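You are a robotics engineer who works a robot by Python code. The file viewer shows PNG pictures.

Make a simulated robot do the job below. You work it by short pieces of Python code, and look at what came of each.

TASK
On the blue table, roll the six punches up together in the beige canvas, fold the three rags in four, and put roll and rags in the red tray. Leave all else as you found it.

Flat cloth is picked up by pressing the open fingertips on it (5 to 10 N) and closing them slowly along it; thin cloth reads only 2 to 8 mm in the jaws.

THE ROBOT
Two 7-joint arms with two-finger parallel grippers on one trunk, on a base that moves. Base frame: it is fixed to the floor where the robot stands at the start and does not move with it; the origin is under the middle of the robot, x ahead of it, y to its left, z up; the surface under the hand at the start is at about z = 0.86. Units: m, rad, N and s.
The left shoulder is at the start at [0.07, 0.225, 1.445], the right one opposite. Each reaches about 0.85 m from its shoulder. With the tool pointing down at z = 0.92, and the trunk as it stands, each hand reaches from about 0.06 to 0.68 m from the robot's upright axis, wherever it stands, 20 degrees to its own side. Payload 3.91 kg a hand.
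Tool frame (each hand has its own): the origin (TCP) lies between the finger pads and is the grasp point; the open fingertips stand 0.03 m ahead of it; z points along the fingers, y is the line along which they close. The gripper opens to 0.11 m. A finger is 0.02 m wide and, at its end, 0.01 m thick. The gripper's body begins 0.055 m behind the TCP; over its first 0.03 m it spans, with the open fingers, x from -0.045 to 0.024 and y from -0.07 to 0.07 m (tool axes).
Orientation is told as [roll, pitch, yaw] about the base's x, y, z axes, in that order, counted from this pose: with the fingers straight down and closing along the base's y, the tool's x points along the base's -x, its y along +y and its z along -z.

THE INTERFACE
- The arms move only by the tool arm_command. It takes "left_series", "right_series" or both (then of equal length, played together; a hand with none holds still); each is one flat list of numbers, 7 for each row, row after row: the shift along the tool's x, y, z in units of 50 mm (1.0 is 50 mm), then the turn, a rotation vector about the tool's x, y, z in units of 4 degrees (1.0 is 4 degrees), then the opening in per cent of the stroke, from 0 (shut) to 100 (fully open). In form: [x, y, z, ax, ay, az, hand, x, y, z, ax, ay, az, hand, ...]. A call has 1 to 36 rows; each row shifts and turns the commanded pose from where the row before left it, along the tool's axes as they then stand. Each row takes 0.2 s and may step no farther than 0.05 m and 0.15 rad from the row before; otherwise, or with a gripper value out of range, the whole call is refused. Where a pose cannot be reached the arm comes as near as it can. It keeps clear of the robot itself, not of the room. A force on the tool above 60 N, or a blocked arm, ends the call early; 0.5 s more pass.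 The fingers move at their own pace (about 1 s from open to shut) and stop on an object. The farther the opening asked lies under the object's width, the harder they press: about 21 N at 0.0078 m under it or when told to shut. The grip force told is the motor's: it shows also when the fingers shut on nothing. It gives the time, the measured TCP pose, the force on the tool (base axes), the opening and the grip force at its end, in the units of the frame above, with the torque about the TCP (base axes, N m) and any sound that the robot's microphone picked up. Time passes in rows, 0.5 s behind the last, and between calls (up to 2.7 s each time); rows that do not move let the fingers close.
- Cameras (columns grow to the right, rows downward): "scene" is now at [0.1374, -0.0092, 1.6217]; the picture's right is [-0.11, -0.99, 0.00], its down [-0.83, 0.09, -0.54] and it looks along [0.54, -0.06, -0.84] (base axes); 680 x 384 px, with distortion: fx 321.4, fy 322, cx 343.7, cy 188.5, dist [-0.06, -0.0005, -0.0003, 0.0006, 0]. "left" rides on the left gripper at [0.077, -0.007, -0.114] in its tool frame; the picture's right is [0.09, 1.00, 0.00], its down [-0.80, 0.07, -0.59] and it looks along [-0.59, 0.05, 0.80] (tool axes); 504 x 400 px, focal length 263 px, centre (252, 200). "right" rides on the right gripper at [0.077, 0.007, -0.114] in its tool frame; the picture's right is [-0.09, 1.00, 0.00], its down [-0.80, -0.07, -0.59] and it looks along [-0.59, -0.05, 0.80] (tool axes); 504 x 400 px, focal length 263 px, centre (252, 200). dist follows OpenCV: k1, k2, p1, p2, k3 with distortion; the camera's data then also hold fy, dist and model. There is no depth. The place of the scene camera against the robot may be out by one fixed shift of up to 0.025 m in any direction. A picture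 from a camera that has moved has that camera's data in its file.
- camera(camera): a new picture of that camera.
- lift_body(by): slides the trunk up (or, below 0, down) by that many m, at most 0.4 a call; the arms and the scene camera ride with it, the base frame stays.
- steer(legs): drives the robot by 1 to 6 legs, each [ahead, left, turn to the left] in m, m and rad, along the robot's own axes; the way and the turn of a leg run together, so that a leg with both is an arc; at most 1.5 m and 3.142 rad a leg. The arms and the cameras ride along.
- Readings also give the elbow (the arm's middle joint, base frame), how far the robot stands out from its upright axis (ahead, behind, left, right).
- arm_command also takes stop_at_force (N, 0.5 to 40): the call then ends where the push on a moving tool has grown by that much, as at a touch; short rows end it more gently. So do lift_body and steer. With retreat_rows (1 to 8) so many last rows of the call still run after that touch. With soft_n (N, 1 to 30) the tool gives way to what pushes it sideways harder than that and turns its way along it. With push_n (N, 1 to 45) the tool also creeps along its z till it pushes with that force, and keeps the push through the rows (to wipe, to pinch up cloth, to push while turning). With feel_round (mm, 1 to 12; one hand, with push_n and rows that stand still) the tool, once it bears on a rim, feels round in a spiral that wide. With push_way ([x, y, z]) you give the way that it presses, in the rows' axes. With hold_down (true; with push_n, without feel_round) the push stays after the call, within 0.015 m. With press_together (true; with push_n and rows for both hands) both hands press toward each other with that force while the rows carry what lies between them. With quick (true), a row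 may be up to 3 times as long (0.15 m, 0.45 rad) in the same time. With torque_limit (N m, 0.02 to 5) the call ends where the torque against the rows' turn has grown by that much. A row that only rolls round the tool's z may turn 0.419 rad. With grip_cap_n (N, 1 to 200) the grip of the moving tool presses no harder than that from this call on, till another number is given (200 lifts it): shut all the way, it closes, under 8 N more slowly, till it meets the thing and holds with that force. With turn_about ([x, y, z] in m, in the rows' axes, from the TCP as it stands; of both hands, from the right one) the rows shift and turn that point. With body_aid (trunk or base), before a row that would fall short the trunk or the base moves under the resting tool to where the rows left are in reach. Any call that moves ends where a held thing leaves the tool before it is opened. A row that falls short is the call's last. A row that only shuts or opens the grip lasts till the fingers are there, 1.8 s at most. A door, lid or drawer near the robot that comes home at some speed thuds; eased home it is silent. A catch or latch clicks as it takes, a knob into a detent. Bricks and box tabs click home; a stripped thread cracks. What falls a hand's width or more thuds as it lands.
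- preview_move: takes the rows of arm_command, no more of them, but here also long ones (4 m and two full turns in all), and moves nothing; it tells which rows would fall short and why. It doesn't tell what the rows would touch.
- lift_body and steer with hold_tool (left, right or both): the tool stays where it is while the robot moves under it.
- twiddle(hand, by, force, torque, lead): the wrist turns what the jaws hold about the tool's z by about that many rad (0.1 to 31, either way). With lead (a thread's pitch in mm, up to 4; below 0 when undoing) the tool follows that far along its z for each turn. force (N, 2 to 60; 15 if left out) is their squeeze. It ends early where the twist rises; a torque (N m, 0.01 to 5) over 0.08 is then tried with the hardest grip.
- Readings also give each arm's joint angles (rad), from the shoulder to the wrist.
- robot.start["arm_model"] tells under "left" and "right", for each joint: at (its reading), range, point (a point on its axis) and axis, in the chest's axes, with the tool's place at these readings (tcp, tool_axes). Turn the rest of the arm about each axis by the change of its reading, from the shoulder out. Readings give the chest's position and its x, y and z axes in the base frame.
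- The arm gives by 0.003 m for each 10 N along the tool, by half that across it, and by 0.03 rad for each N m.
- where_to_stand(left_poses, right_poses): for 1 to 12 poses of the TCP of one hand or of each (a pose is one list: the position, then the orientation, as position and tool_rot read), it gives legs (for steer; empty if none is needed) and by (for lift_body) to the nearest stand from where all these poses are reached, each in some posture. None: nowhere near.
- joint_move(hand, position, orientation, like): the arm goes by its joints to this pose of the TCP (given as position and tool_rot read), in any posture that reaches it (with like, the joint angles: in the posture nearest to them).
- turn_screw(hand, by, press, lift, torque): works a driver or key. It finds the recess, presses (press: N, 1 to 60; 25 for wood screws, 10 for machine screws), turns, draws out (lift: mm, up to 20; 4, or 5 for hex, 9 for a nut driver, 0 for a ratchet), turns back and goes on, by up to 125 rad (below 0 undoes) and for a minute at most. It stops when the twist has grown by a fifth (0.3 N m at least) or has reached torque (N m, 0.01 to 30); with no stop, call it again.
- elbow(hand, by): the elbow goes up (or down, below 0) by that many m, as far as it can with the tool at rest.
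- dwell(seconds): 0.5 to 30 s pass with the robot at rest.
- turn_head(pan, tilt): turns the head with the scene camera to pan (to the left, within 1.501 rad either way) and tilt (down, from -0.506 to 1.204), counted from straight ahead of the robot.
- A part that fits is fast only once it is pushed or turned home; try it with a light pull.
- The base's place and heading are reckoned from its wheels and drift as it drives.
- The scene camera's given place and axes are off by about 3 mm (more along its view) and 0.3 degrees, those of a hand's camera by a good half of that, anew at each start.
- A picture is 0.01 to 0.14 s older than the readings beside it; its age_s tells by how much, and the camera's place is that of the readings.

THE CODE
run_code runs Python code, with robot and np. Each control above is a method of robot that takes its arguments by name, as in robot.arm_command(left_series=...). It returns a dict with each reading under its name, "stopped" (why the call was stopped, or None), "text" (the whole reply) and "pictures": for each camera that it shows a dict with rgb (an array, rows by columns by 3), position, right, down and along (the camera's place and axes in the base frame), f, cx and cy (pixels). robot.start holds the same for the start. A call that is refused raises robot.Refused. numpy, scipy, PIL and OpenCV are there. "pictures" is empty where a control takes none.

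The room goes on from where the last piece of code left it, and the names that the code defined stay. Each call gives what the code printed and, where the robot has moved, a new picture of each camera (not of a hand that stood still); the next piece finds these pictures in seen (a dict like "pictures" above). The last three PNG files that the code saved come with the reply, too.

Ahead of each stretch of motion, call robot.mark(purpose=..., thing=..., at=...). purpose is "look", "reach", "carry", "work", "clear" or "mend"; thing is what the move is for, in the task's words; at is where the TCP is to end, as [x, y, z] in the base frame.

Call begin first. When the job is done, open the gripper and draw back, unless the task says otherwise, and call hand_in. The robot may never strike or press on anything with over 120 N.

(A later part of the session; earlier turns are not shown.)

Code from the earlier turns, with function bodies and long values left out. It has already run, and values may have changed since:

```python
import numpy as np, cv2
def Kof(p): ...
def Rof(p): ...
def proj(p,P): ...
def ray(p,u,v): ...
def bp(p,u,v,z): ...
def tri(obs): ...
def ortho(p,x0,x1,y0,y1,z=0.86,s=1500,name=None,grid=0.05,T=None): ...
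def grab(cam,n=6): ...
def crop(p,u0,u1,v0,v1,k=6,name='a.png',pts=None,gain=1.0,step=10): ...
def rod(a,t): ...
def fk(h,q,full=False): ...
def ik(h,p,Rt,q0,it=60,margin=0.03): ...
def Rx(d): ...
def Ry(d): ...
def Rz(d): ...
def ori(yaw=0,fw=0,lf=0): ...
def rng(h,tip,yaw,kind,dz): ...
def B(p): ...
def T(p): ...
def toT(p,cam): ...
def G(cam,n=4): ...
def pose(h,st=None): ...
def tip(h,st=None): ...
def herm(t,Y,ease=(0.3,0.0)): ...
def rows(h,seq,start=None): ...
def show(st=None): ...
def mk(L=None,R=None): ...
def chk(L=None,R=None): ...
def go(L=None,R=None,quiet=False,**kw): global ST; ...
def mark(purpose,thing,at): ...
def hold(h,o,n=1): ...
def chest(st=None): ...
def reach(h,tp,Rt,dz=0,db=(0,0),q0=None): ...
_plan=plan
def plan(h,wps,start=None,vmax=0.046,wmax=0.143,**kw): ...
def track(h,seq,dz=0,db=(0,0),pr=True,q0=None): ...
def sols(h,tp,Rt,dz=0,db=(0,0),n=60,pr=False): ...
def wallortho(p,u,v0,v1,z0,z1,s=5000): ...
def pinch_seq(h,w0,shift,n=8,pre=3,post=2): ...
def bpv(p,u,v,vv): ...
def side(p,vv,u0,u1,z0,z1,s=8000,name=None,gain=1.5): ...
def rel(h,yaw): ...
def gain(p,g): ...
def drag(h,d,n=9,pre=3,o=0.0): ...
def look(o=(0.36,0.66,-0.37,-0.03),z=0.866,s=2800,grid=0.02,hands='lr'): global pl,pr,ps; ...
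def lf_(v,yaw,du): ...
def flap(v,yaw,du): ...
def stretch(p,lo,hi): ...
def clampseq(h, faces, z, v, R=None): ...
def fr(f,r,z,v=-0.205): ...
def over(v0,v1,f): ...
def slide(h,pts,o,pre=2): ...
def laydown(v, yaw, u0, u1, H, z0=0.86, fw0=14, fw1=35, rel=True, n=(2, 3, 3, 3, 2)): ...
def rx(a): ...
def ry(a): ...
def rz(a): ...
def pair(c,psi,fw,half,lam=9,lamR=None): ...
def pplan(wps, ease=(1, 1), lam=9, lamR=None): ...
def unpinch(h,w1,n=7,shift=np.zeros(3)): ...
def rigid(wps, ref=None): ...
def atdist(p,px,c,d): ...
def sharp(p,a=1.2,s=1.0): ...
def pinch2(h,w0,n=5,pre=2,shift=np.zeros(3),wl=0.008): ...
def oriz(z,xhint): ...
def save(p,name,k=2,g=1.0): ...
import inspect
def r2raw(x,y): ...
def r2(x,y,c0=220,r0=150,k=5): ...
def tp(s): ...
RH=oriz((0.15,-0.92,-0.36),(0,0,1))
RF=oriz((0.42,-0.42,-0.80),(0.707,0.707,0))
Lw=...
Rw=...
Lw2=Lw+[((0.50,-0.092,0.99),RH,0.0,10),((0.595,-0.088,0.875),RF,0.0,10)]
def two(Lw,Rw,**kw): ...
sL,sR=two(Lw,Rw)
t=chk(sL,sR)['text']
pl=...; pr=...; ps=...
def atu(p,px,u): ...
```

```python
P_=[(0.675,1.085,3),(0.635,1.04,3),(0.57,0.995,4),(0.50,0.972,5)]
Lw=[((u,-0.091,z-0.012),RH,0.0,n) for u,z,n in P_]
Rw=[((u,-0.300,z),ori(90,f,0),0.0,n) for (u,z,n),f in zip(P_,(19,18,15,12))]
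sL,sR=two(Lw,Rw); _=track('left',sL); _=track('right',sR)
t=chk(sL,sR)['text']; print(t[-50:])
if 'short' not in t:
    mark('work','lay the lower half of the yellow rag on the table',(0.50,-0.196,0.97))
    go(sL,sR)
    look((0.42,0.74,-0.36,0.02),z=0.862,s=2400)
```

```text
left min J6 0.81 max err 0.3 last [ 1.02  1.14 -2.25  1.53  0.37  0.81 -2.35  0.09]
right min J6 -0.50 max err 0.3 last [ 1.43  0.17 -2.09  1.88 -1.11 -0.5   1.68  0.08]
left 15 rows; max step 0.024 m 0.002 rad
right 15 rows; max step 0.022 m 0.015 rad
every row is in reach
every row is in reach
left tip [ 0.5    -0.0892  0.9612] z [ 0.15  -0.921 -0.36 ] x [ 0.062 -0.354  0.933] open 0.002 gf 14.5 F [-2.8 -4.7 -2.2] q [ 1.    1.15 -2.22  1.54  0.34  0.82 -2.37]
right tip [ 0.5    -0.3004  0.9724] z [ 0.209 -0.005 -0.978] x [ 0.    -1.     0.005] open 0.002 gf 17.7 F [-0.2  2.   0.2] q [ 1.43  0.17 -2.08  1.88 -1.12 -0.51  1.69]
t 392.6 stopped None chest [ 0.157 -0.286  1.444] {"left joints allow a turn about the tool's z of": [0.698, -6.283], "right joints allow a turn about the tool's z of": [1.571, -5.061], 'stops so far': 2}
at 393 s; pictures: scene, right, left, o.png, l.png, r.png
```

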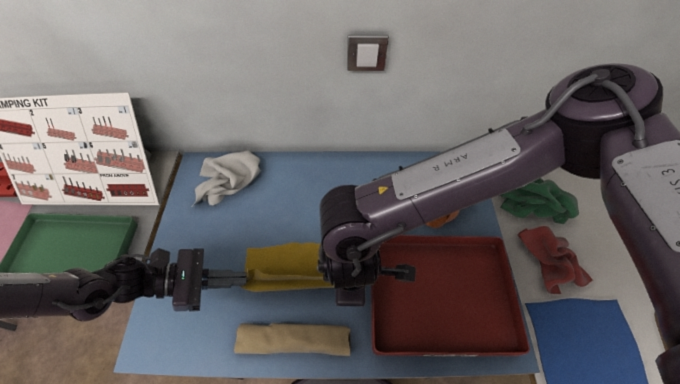

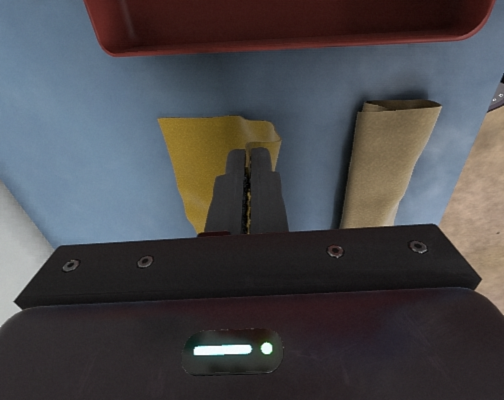

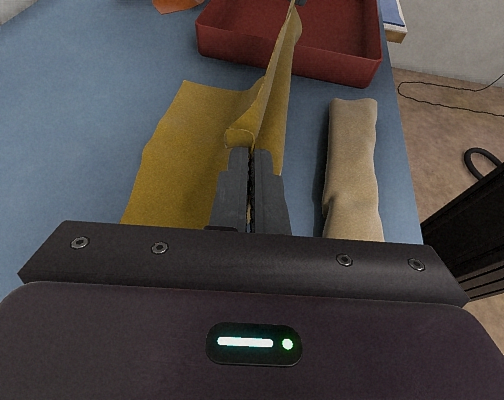

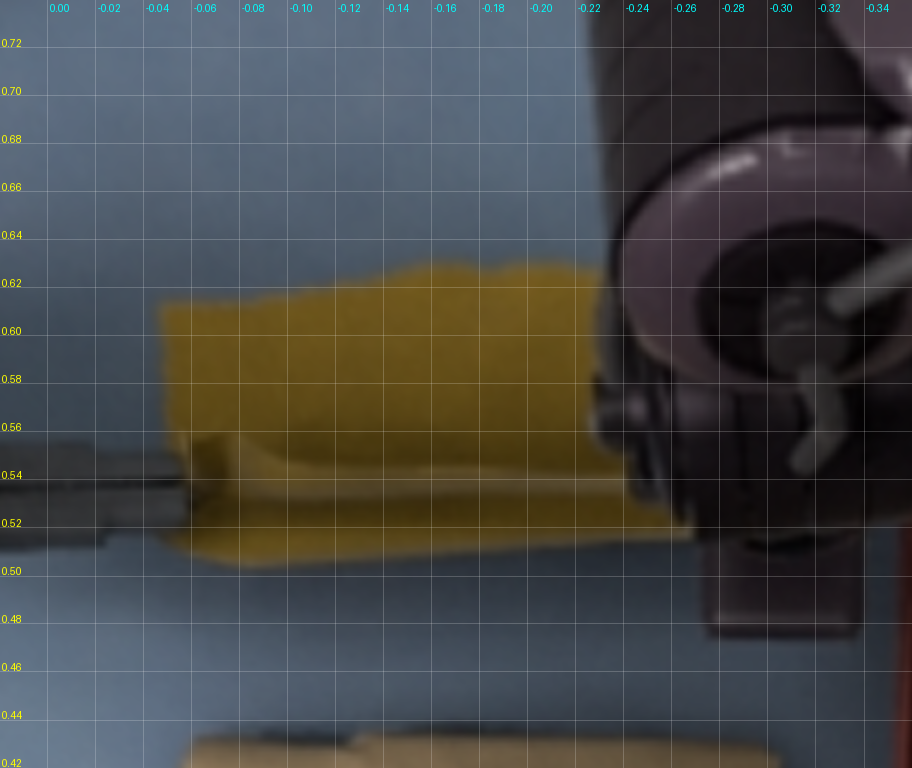

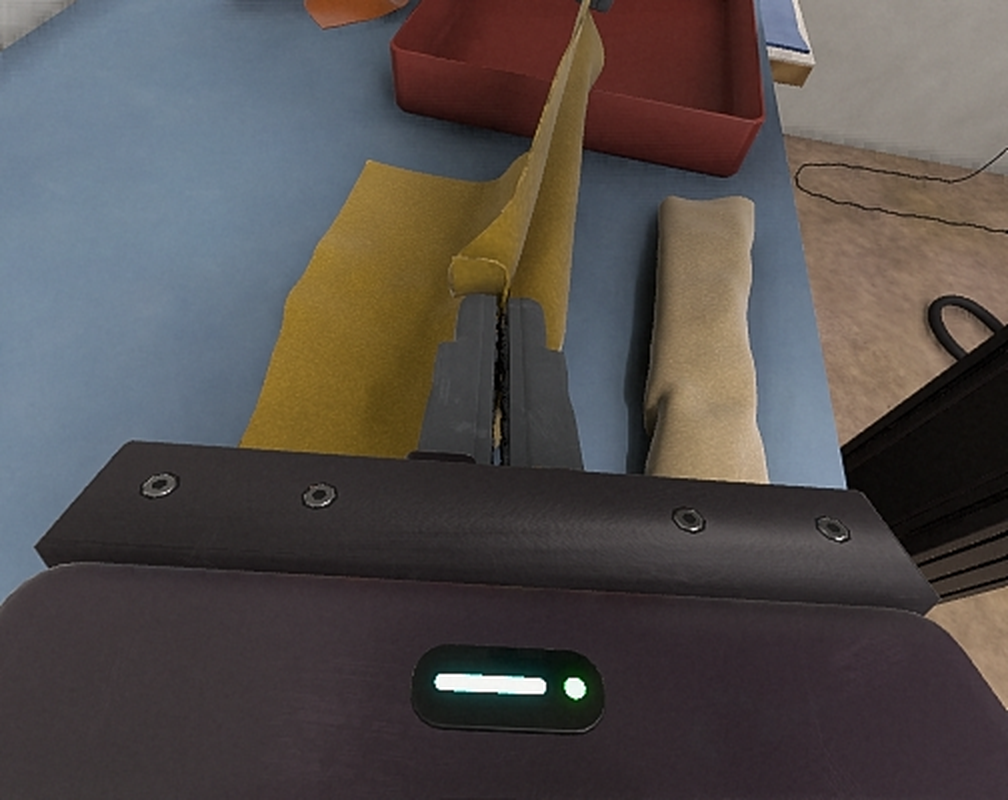

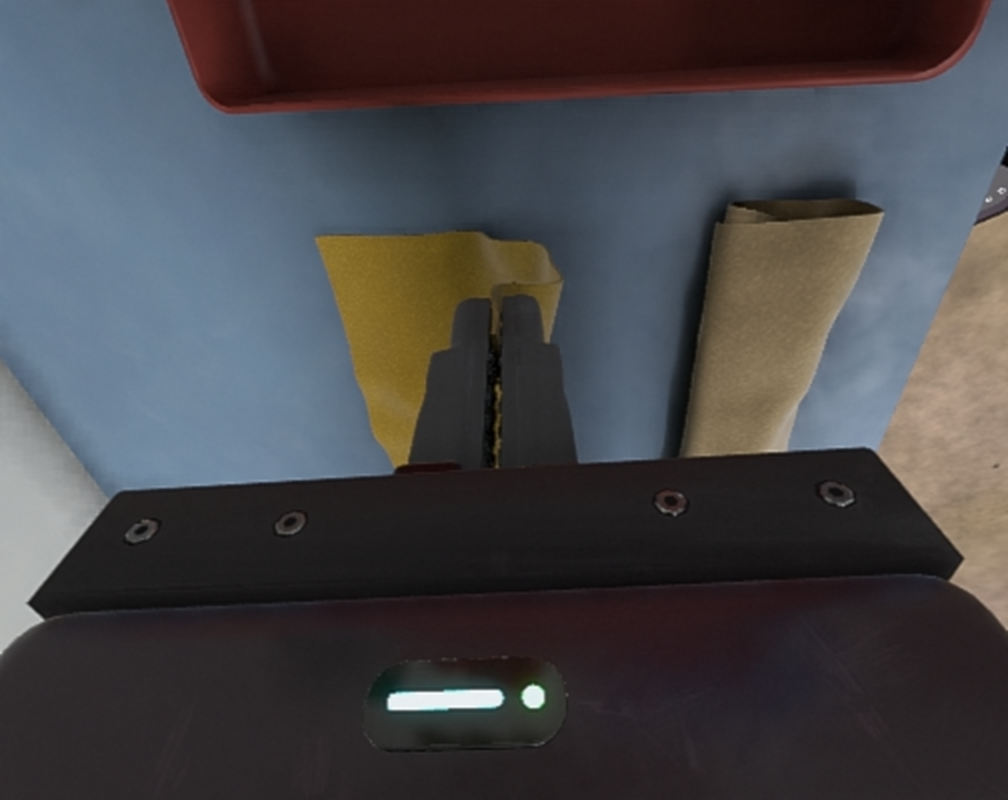

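```python
print(bp(pr,158,118.5,0.862).round(4), bp(pl,184,80.5,0.862).round(4), tri([(pr,158,118.5),(pl,184,80.5)]))
print(bp(pr,236,115.5,0.864).round(4), bp(pl,240,90.5,0.864).round(4))
for px in [(160,120),(145,148),(121,221)]: print(bp(pl,*px,0.863).round(4))
```

```text
[ 0.6295 -0.2888  0.862 ] [ 0.6262 -0.2918  0.862 ] (array([ 0.6264218 , -0.28983849,  0.86420648]), [array([ 1.3, -0.2]), array([-0.9, -0.7])])
[ 0.5413 -0.2914  0.864 ] [ 0.5479 -0.2915  0.864 ]
[ 0.6269 -0.2082  0.863 ]
[ 0.6257 -0.1618  0.863 ]
[ 0.6104 -0.0729  0.863 ]
at 393 s; pictures: none, as the robot has not moved
```

```python
from scipy.spatial.transform import Rotation as Ro, Slerp
def mix(A,B_,t): return Slerp([0,1],Ro.from_matrix([A,B_]))(t).as_matrix()
Rw=[((0.53,-0.295,0.962),ori(90,5,0),0.0,3),((0.565,-0.288,0.93),ori(90,-6,0),0.0,4),((0.585,-0.284,0.895),ori(90,-13,0),0.0,4),((0.588,-0.283,0.872),ori(90,-15,0),0.0,3)]
Lw=[((0.518,-0.085,0.955),mix(RH,RF,0.25),0.0,3),((0.548,-0.076,0.926),mix(RH,RF,0.62),0.0,4),((0.566,-0.070,0.894),mix(RH,RF,0.92),0.0,4),((0.5685,-0.068,0.874),RF,0.0,3)]
sL,sR=two(Lw,Rw); _=track('left',sL); _=track('right',sR); print(np.linalg.norm(tp(sL)-tp(sR),axis=1).round(3))
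t=chk(sL,sR)['text']; print(t[-50:])
if 'short' not in t:
    mark('work','fold the yellow rag in half',(0.578,-0.176,0.873))
    go(sL,sR)
    look((0.42,0.74,-0.36,0.02),z=0.864,s=2400)
```

```text
left min J6 -0.12 max err 0.2 last [ 0.79  1.1  -1.84  1.67 -0.01 -0.12 -0.54  0.16]
right min J6 -0.46 max err 0.0 last [ 1.19 -0.16 -2.18  0.72 -1.07  0.34  1.01  0.04]
[0.211 0.211 0.211 0.21  0.211 0.211 0.211 0.212 0.212 0.213 0.213 0.214 0.214 0.214 0.215 0.215 0.216 0.216]
left 18 rows; max step 0.007 m 0.140 rad
right 18 rows; max step 0.010 m 0.033 rad
every row is in reach
every row is in reach
left tip [ 0.5685 -0.0671  0.8742] z [ 0.427 -0.414 -0.804] x [0.708 0.706 0.012] open 0.002 gf 14.7 F [-1.1 -2.5 -3. ] q [ 0.76  1.11 -1.8   1.68 -0.01 -0.14 -0.57]
right tip [ 0.5881 -0.2842  0.8716] z [-0.259 -0.002 -0.966] x [ 0.001 -1.     0.002] open 0.002 gf 17.0 F [-0.7  0.8  0.5] q [ 1.2  -0.14 -2.16  0.76 -1.07  0.32  1.01]
t 397.6 stopped None chest [ 0.158 -0.286  1.444] {"left joints allow a turn about the tool's z of": [2.618, -3.84], "right joints allow a turn about the tool's z of": [2.443, -4.363], 'stops so far': 2}
at 398 s; pictures: scene, right, left, o.png, l.png, r.png
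```

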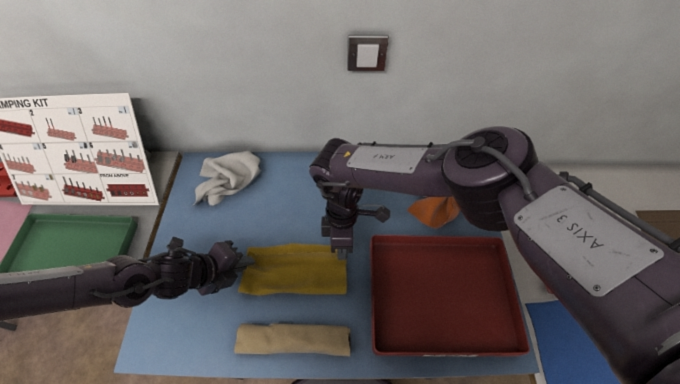

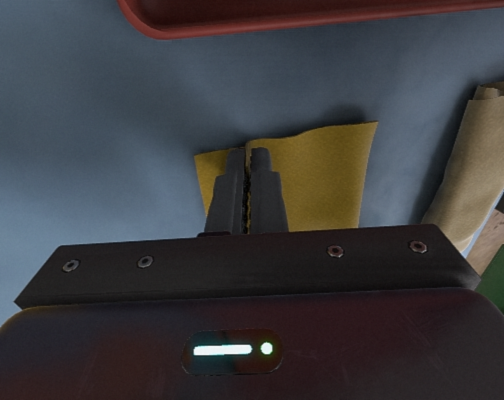

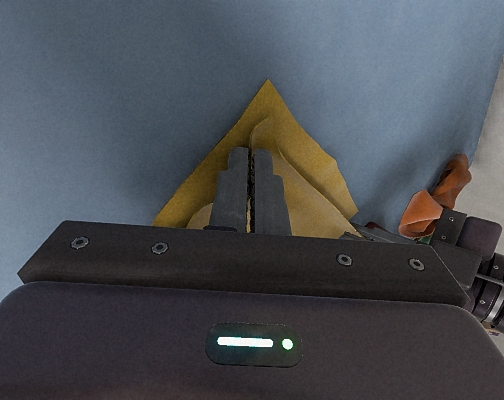

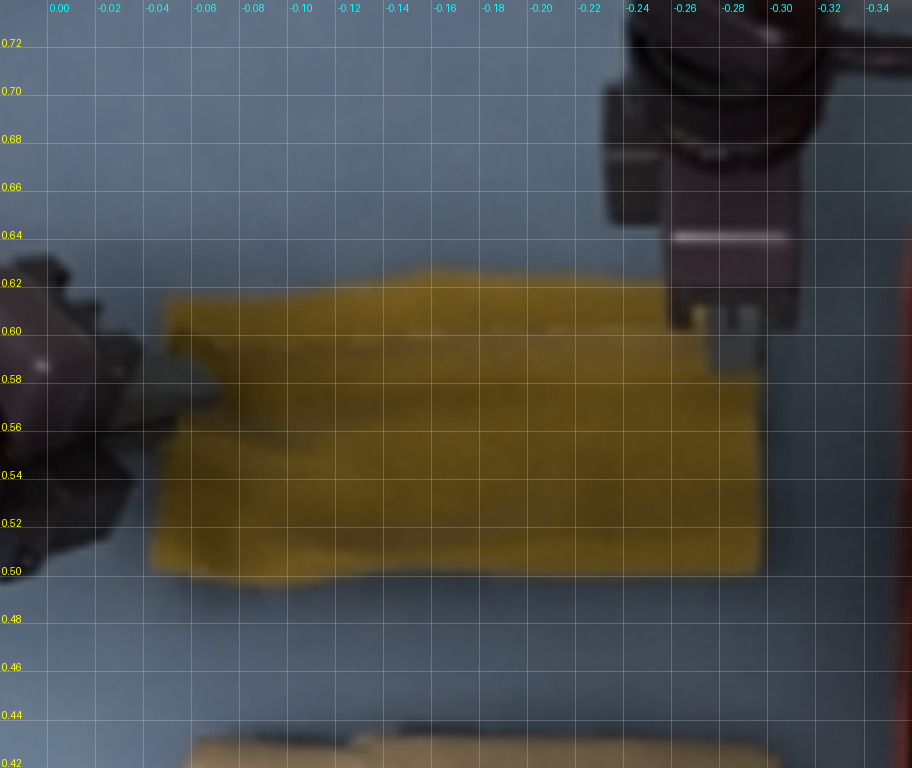

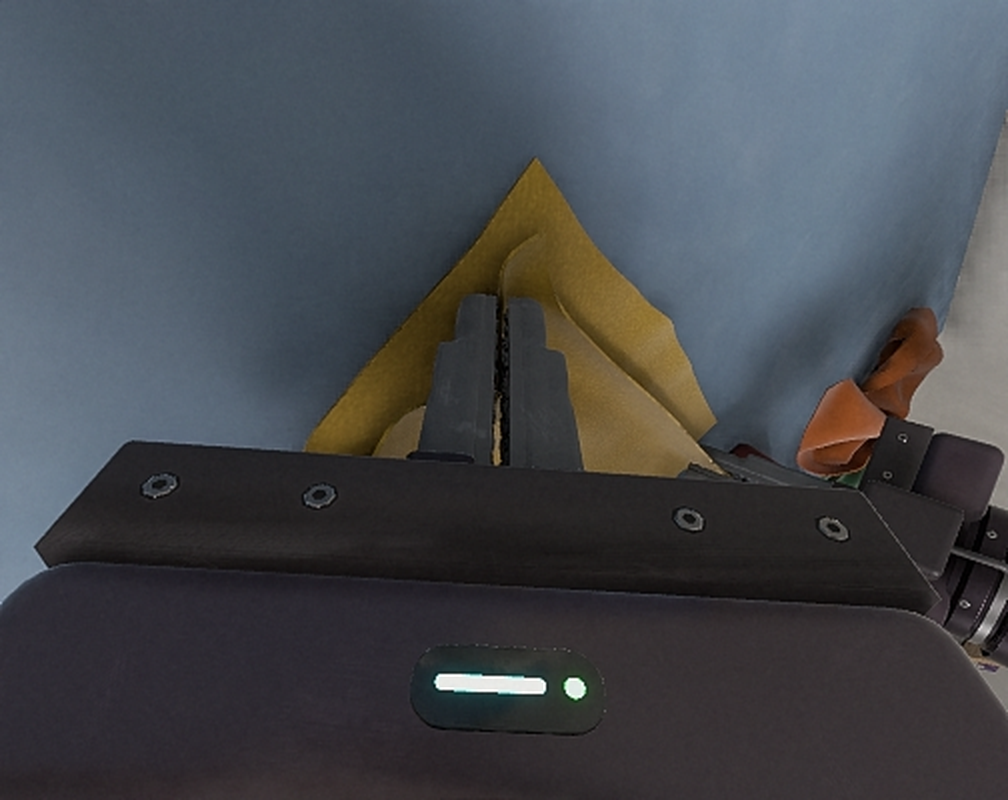

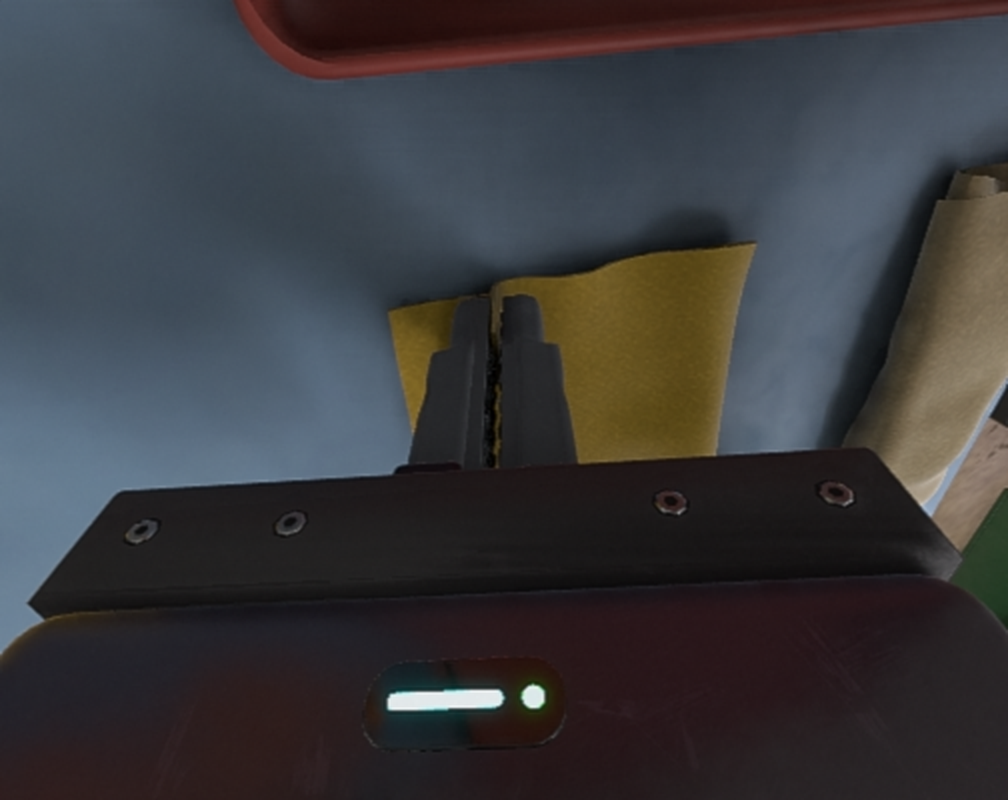

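```python
a0=np.array((0.573,-0.068,0.872)); dL=-RF[:,2]+0.35*RF[:,0]
Lw=[(a0,RF,0.0,2),(a0+(0,0,0.003),RF,0.014,3),(a0+(0,0,0.003)+0.03*dL,RF,0.016,3),((0.585,-0.035,0.945),ori(-150,10,-15),0.035,4),((0.61,-0.045,0.975),ori(-175,0,-8),0.05,4)]
Rw=[((0.593,-0.283,0.870),ori(90,-15,0),0.0,2),((0.597,-0.283,0.872),ori(90,-12,0),0.016,3),((0.628,-0.283,0.873),ori(90,-8,0),0.018,3),((0.625,-0.295,0.94),ori(75,0,0),0.035,4),((0.56,-0.31,0.975),ori(40,8,0),0.05,4)]
sL,sR=two(Lw,Rw); _=track('left',sL); _=track('right',sR); print(len(sL))
t=chk(sL,sR)['text']; print(t[-50:])
if 'short' not in t:
    mark('clear','half-folded yellow rag',(0.585,-0.18,0.975))
    go(sL,sR)
    look((0.42,0.74,-0.36,0.02),z=0.864,s=2400)
```

```text
left min J6 -0.17 max err 0.3 last [ 1.28  0.92 -1.76  1.61 -1.07 -0.09 -0.82  0.  ]
right min J6 -0.43 max err 0.2 last [ 1.31  0.3  -1.87  1.69 -1.19 -0.43  2.24  0.01]
17
left 17 rows; max step 0.016 m 0.131 rad
right 17 rows; max step 0.023 m 0.142 rad
every row is in reach
every row is in reach
left tip [ 0.6107 -0.045   0.9747] z [-0.006 -0.146 -0.989] x [ 0.996  0.088 -0.019] open 0.0504 gf 0.1 F [-0.2 -0.3 -2.5] q [ 1.28  0.92 -1.76  1.62 -1.06 -0.08 -0.82]
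right tip [ 0.5599 -0.3102  0.9751] z [ 0.142  0.003 -0.99 ] x [-0.761 -0.639 -0.112] open 0.0501 gf 0.1 F [0.  0.3 0.5] q [ 1.33  0.3  -1.89  1.7  -1.18 -0.43  2.26]
t 401.9 stopped None chest [ 0.159 -0.287  1.444] {"left joints allow a turn about the tool's z of": [2.443, -4.014], "right joints allow a turn about the tool's z of": [0.873, -5.585], 'stops so far': 2}
at 402 s; pictures: scene, right, left, o.png, l.png, r.png
```

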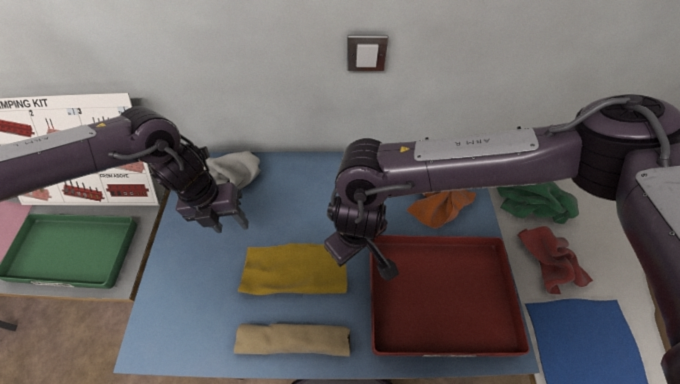

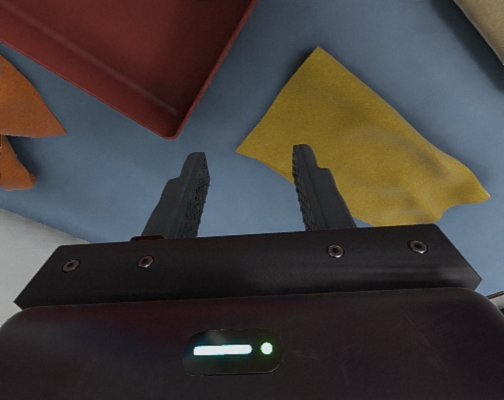

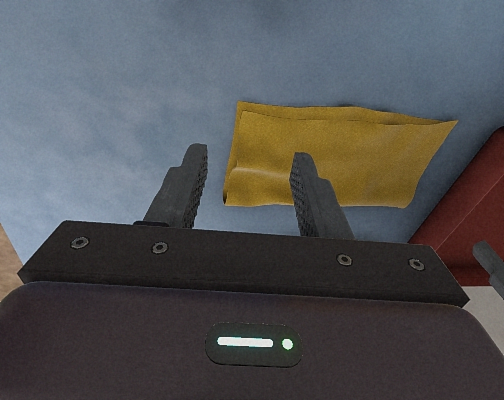

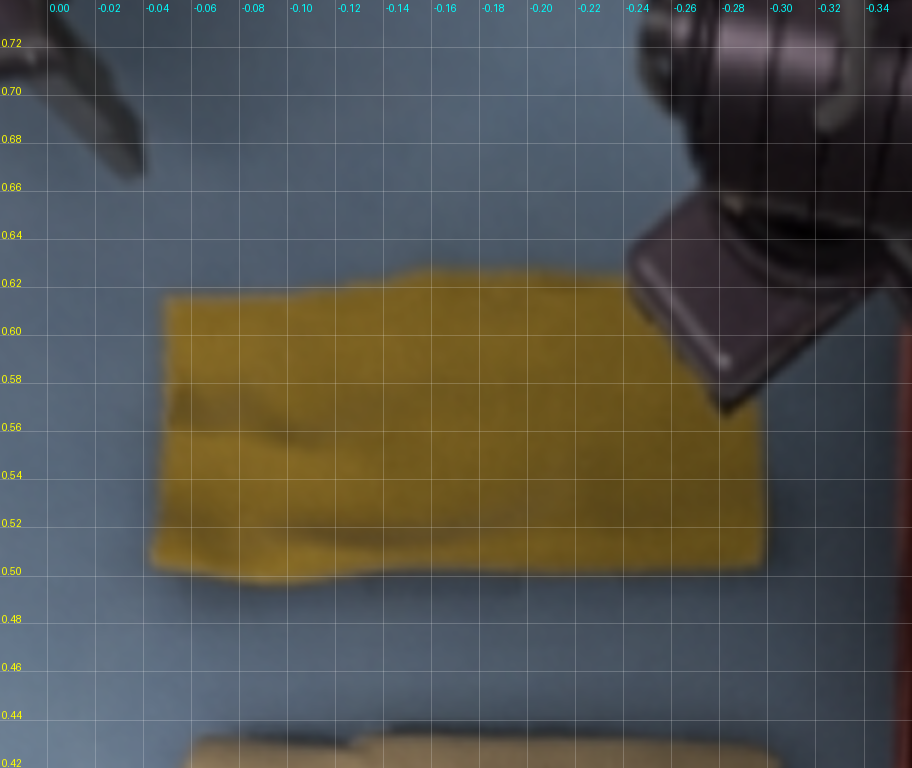

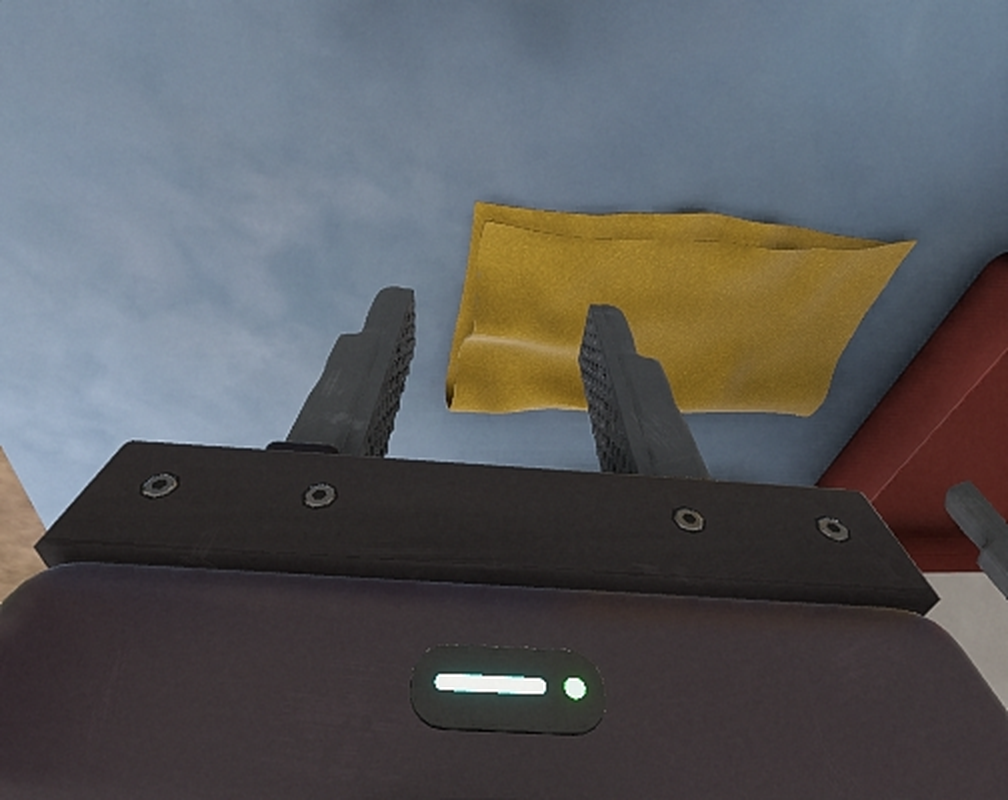

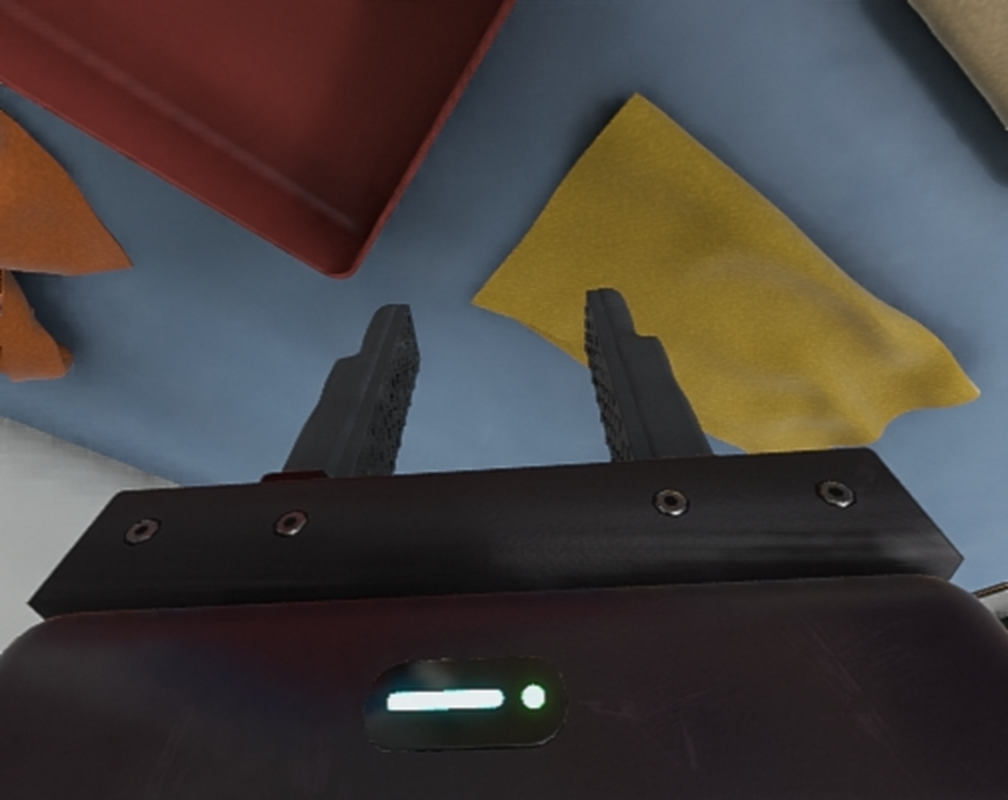

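```python
ortho(pl,0.48,0.65,-0.32,-0.02,z=0.864,s=3400,name='o.png',grid=0.02)
for px in [(330,106.5),(350,106),(365,107.5),(385,111),(330,120),(350,120.5),(385,124),(238,101),(243,111.5),(458,120.5),(225,206),(406,208),(330,207)]: print(px,bp(pl,*px,0.864).round(4))
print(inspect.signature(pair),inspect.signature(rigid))
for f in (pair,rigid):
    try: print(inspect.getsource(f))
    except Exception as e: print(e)
```

```text
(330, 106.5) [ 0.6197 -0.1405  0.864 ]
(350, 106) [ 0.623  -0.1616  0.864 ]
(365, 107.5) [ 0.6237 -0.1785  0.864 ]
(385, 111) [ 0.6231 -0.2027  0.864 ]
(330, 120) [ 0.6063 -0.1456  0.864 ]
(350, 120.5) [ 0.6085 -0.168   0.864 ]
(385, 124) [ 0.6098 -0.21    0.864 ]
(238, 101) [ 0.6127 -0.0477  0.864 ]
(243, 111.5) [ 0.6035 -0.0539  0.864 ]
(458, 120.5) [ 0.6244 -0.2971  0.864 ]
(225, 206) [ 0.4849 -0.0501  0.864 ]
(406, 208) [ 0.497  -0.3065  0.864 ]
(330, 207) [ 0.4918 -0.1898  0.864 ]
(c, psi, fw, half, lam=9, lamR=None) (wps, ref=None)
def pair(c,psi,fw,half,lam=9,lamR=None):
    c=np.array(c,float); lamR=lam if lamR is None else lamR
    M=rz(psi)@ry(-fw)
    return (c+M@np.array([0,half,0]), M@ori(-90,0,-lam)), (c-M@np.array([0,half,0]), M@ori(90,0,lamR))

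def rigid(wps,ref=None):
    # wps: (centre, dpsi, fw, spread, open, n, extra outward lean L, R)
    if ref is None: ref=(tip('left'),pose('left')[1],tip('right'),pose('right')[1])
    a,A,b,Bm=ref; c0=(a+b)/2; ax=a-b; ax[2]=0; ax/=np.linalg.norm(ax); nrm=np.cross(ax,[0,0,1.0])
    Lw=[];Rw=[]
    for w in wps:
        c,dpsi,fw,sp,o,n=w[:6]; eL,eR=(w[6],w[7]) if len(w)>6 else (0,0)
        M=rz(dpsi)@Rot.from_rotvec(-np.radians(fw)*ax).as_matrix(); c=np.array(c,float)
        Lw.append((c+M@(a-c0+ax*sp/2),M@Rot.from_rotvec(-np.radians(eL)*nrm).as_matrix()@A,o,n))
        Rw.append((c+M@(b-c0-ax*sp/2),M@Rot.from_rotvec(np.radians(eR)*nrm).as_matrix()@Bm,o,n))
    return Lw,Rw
at 402 s; pictures: o.png
```

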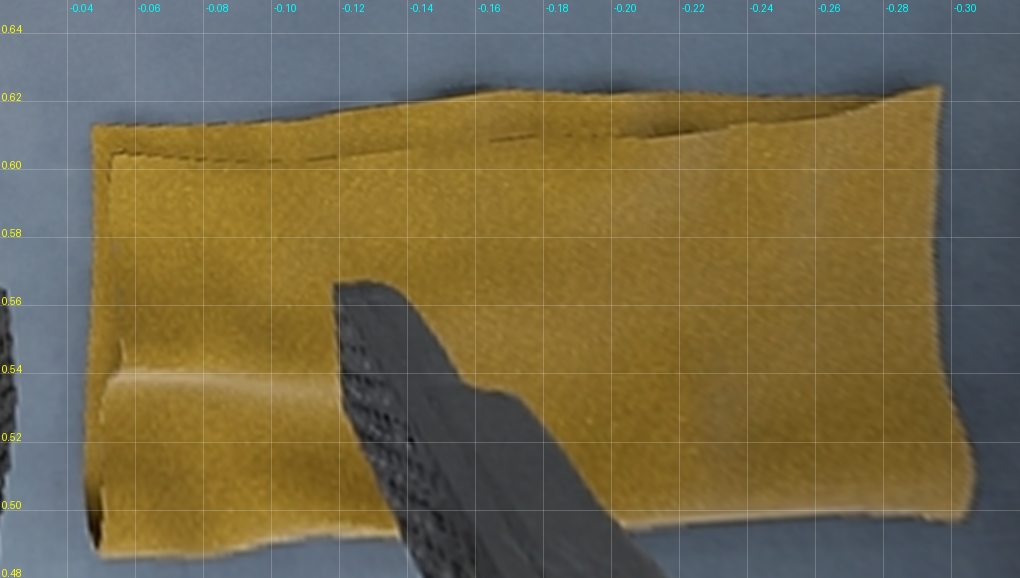

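```python
RLp=ori(-180,-10,0); RRp=ori(0,3,0)
Lw=[((0.615,-0.135,0.925),ori(-180,-8,-3),0.05,4),((0.6095,-0.170,0.888),RLp,0.05,3),((0.6095,-0.170,0.8705),RLp,0.05,2)]
Rw=[((0.512,-0.215,0.93),ori(10,6,0),0.05,4),((0.513,-0.172,0.892),RRp,0.05,3),((0.514,-0.172,0.873),RRp,0.05,2)]
sL,sR=two(Lw,Rw); _=track('left',sL); _=track('right',sR); print(len(sL))
t=chk(sL,sR)['text']; print(t[-150:])
if 'short' not in t:
    mark('reach','middle line of the half-folded yellow rag',(0.56,-0.171,0.87))
    go(sL,sR)
    look((0.42,0.74,-0.36,0.02),z=0.864,s=2400)
    ortho(pl,0.56,0.65,-0.23,-0.11,z=0.863,s=7000,name='o.png',grid=0.01)
```

```text
left min J6 -0.07 max err 0.3 last [ 1.14  0.26 -1.87  1.   -1.13 -0.02 -0.8   0.16]
right min J6 -0.51 max err 0.2 last [ 0.99 -0.19 -1.85  1.03 -1.11 -0.45  2.77  0.19]
10
left 10 rows; max step 0.024 m 0.040 rad
right 10 rows; max step 0.027 m 0.113 rad
every row is in reach
every row is in reach
left tip [ 0.6096 -0.1698  0.8703] z [-0.172  0.005 -0.985] x [ 0.985  0.002 -0.172] open 0.0504 gf 0.2 F [ 2.2 -0.4  1.4] q [ 1.15  0.27 -1.88  1.03 -1.13 -0.03 -0.78]
right tip [ 0.5137 -0.1718  0.8727] z [ 0.051 -0.007 -0.999] x [-0.999 -0.    -0.051] open 0.0501 gf 0.1 F [1.  0.1 0.8] q [ 0.93 -0.17 -1.74  1.02 -1.15 -0.56  2.71]
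t 404.3 stopped None chest [ 0.159 -0.287  1.443] {"left joints allow a turn about the tool's z of": [2.618, -2.793], "right joints allow a turn about the tool's z of": [1.047, -2.094], 'stops so far': 2}
at 404 s; pictures: scene, right, left, l.png, r.png, o.png
```

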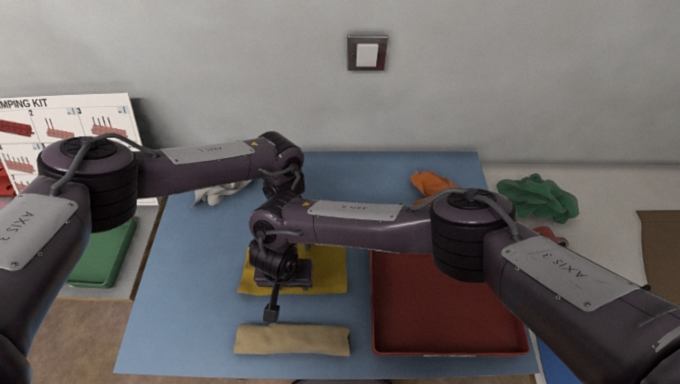

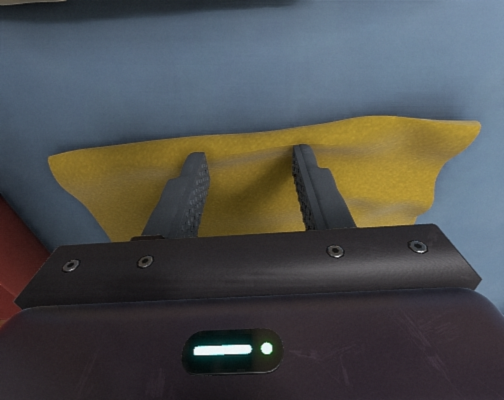

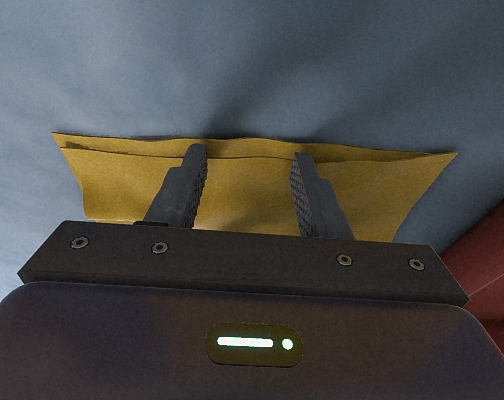

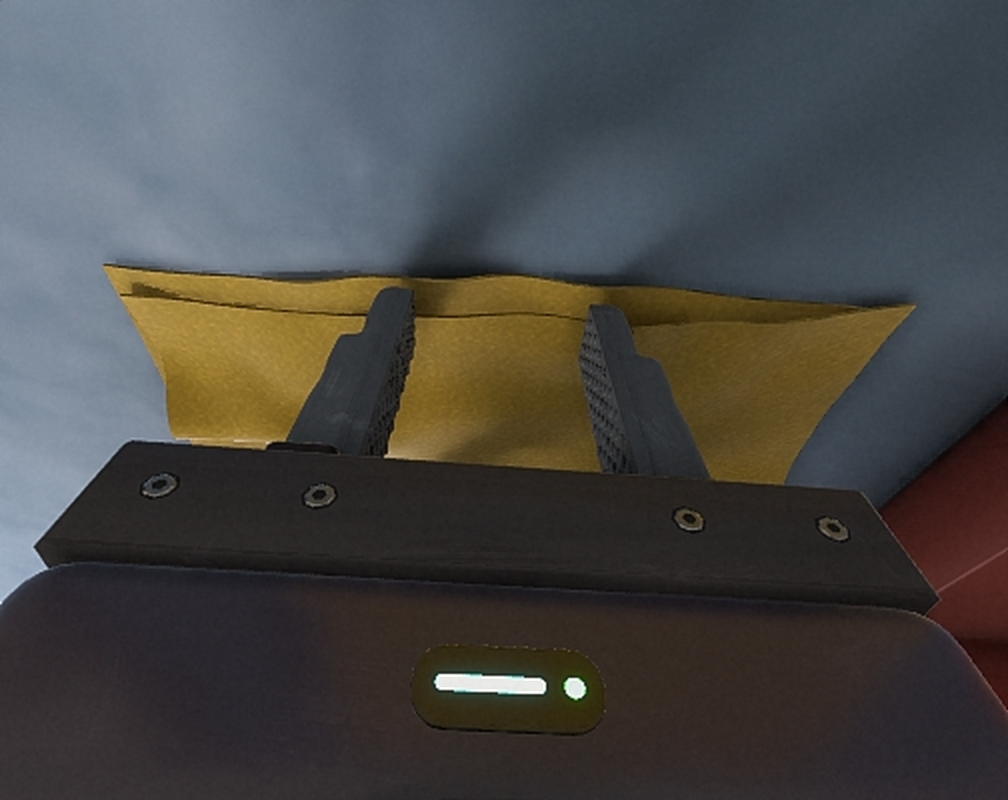

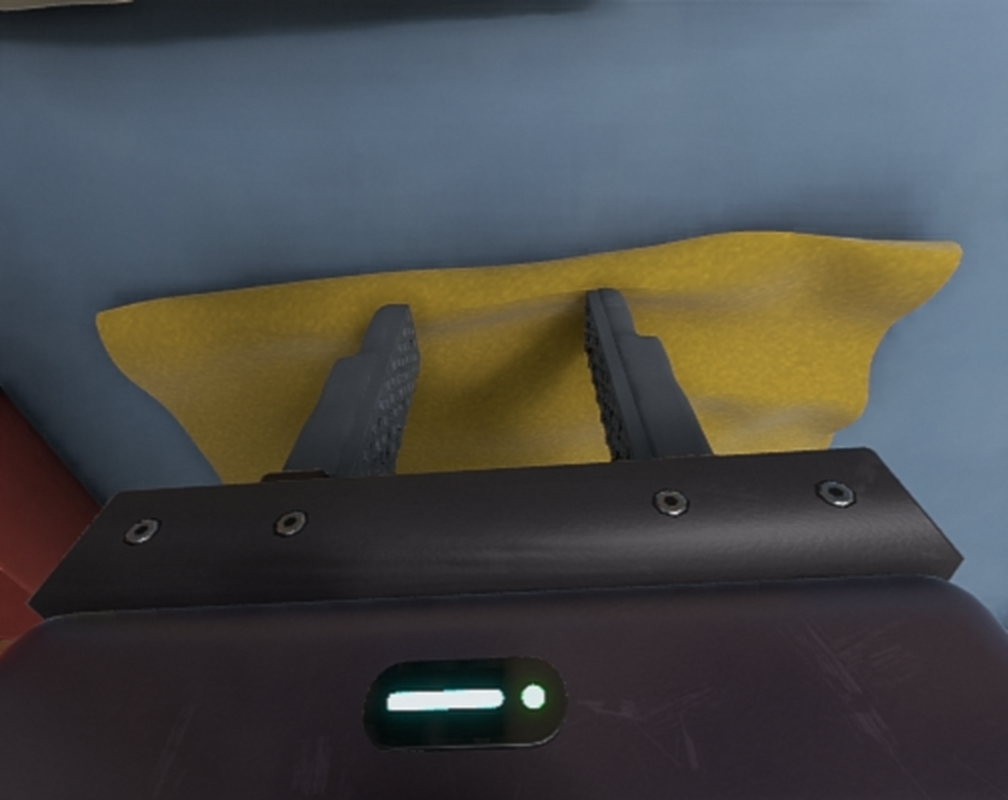

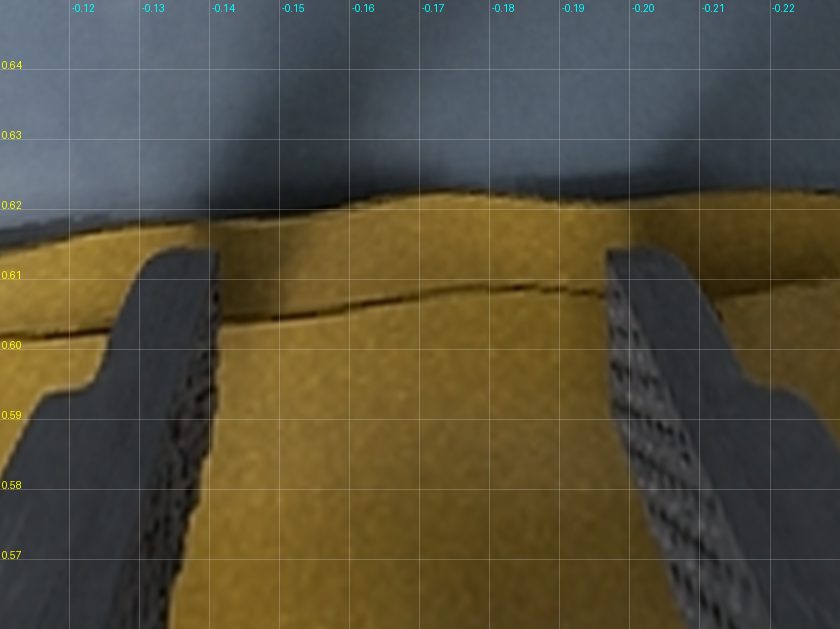

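```python
mark('work','pinch the middle line of the yellow rag',(0.56,-0.171,0.862))
go(pinch2('left',0.05,n=8,pre=5),pinch2('right',0.05,n=8,pre=5),push_n=9)
look((0.42,0.74,-0.36,0.02),z=0.864,s=2400)
```

```text
left tip [ 0.6088 -0.1714  0.8634] z [-0.174  0.001 -0.985] x [ 0.985 -0.003 -0.174] open 0.0083 gf 3.5 F [0.3 0.3 9.2] q [ 1.13  0.25 -1.89  0.99 -1.11 -0.01 -0.8 ]
right tip [ 0.5143 -0.1711  0.8623] z [ 0.047 -0.002 -0.999] x [-0.999 -0.007 -0.047] open 0.0083 gf 3.0 F [1.1 0.7 9.3] q [ 0.91 -0.18 -1.75  0.97 -1.12 -0.55  2.66]
t 414.7 stopped None chest [ 0.156 -0.288  1.443] {'left_mean force': [0.57, -0.63, 8.54], 'right_mean force': [0.85, 1.03, 8.41], "left joints allow a turn about the tool's z of": [2.443, -2.618], "right joints allow a turn about the tool's z of": [1.222, -1.745], 'stops so far': 2}
at 415 s; pictures: scene, right, left, o.png, l.png, r.png
```

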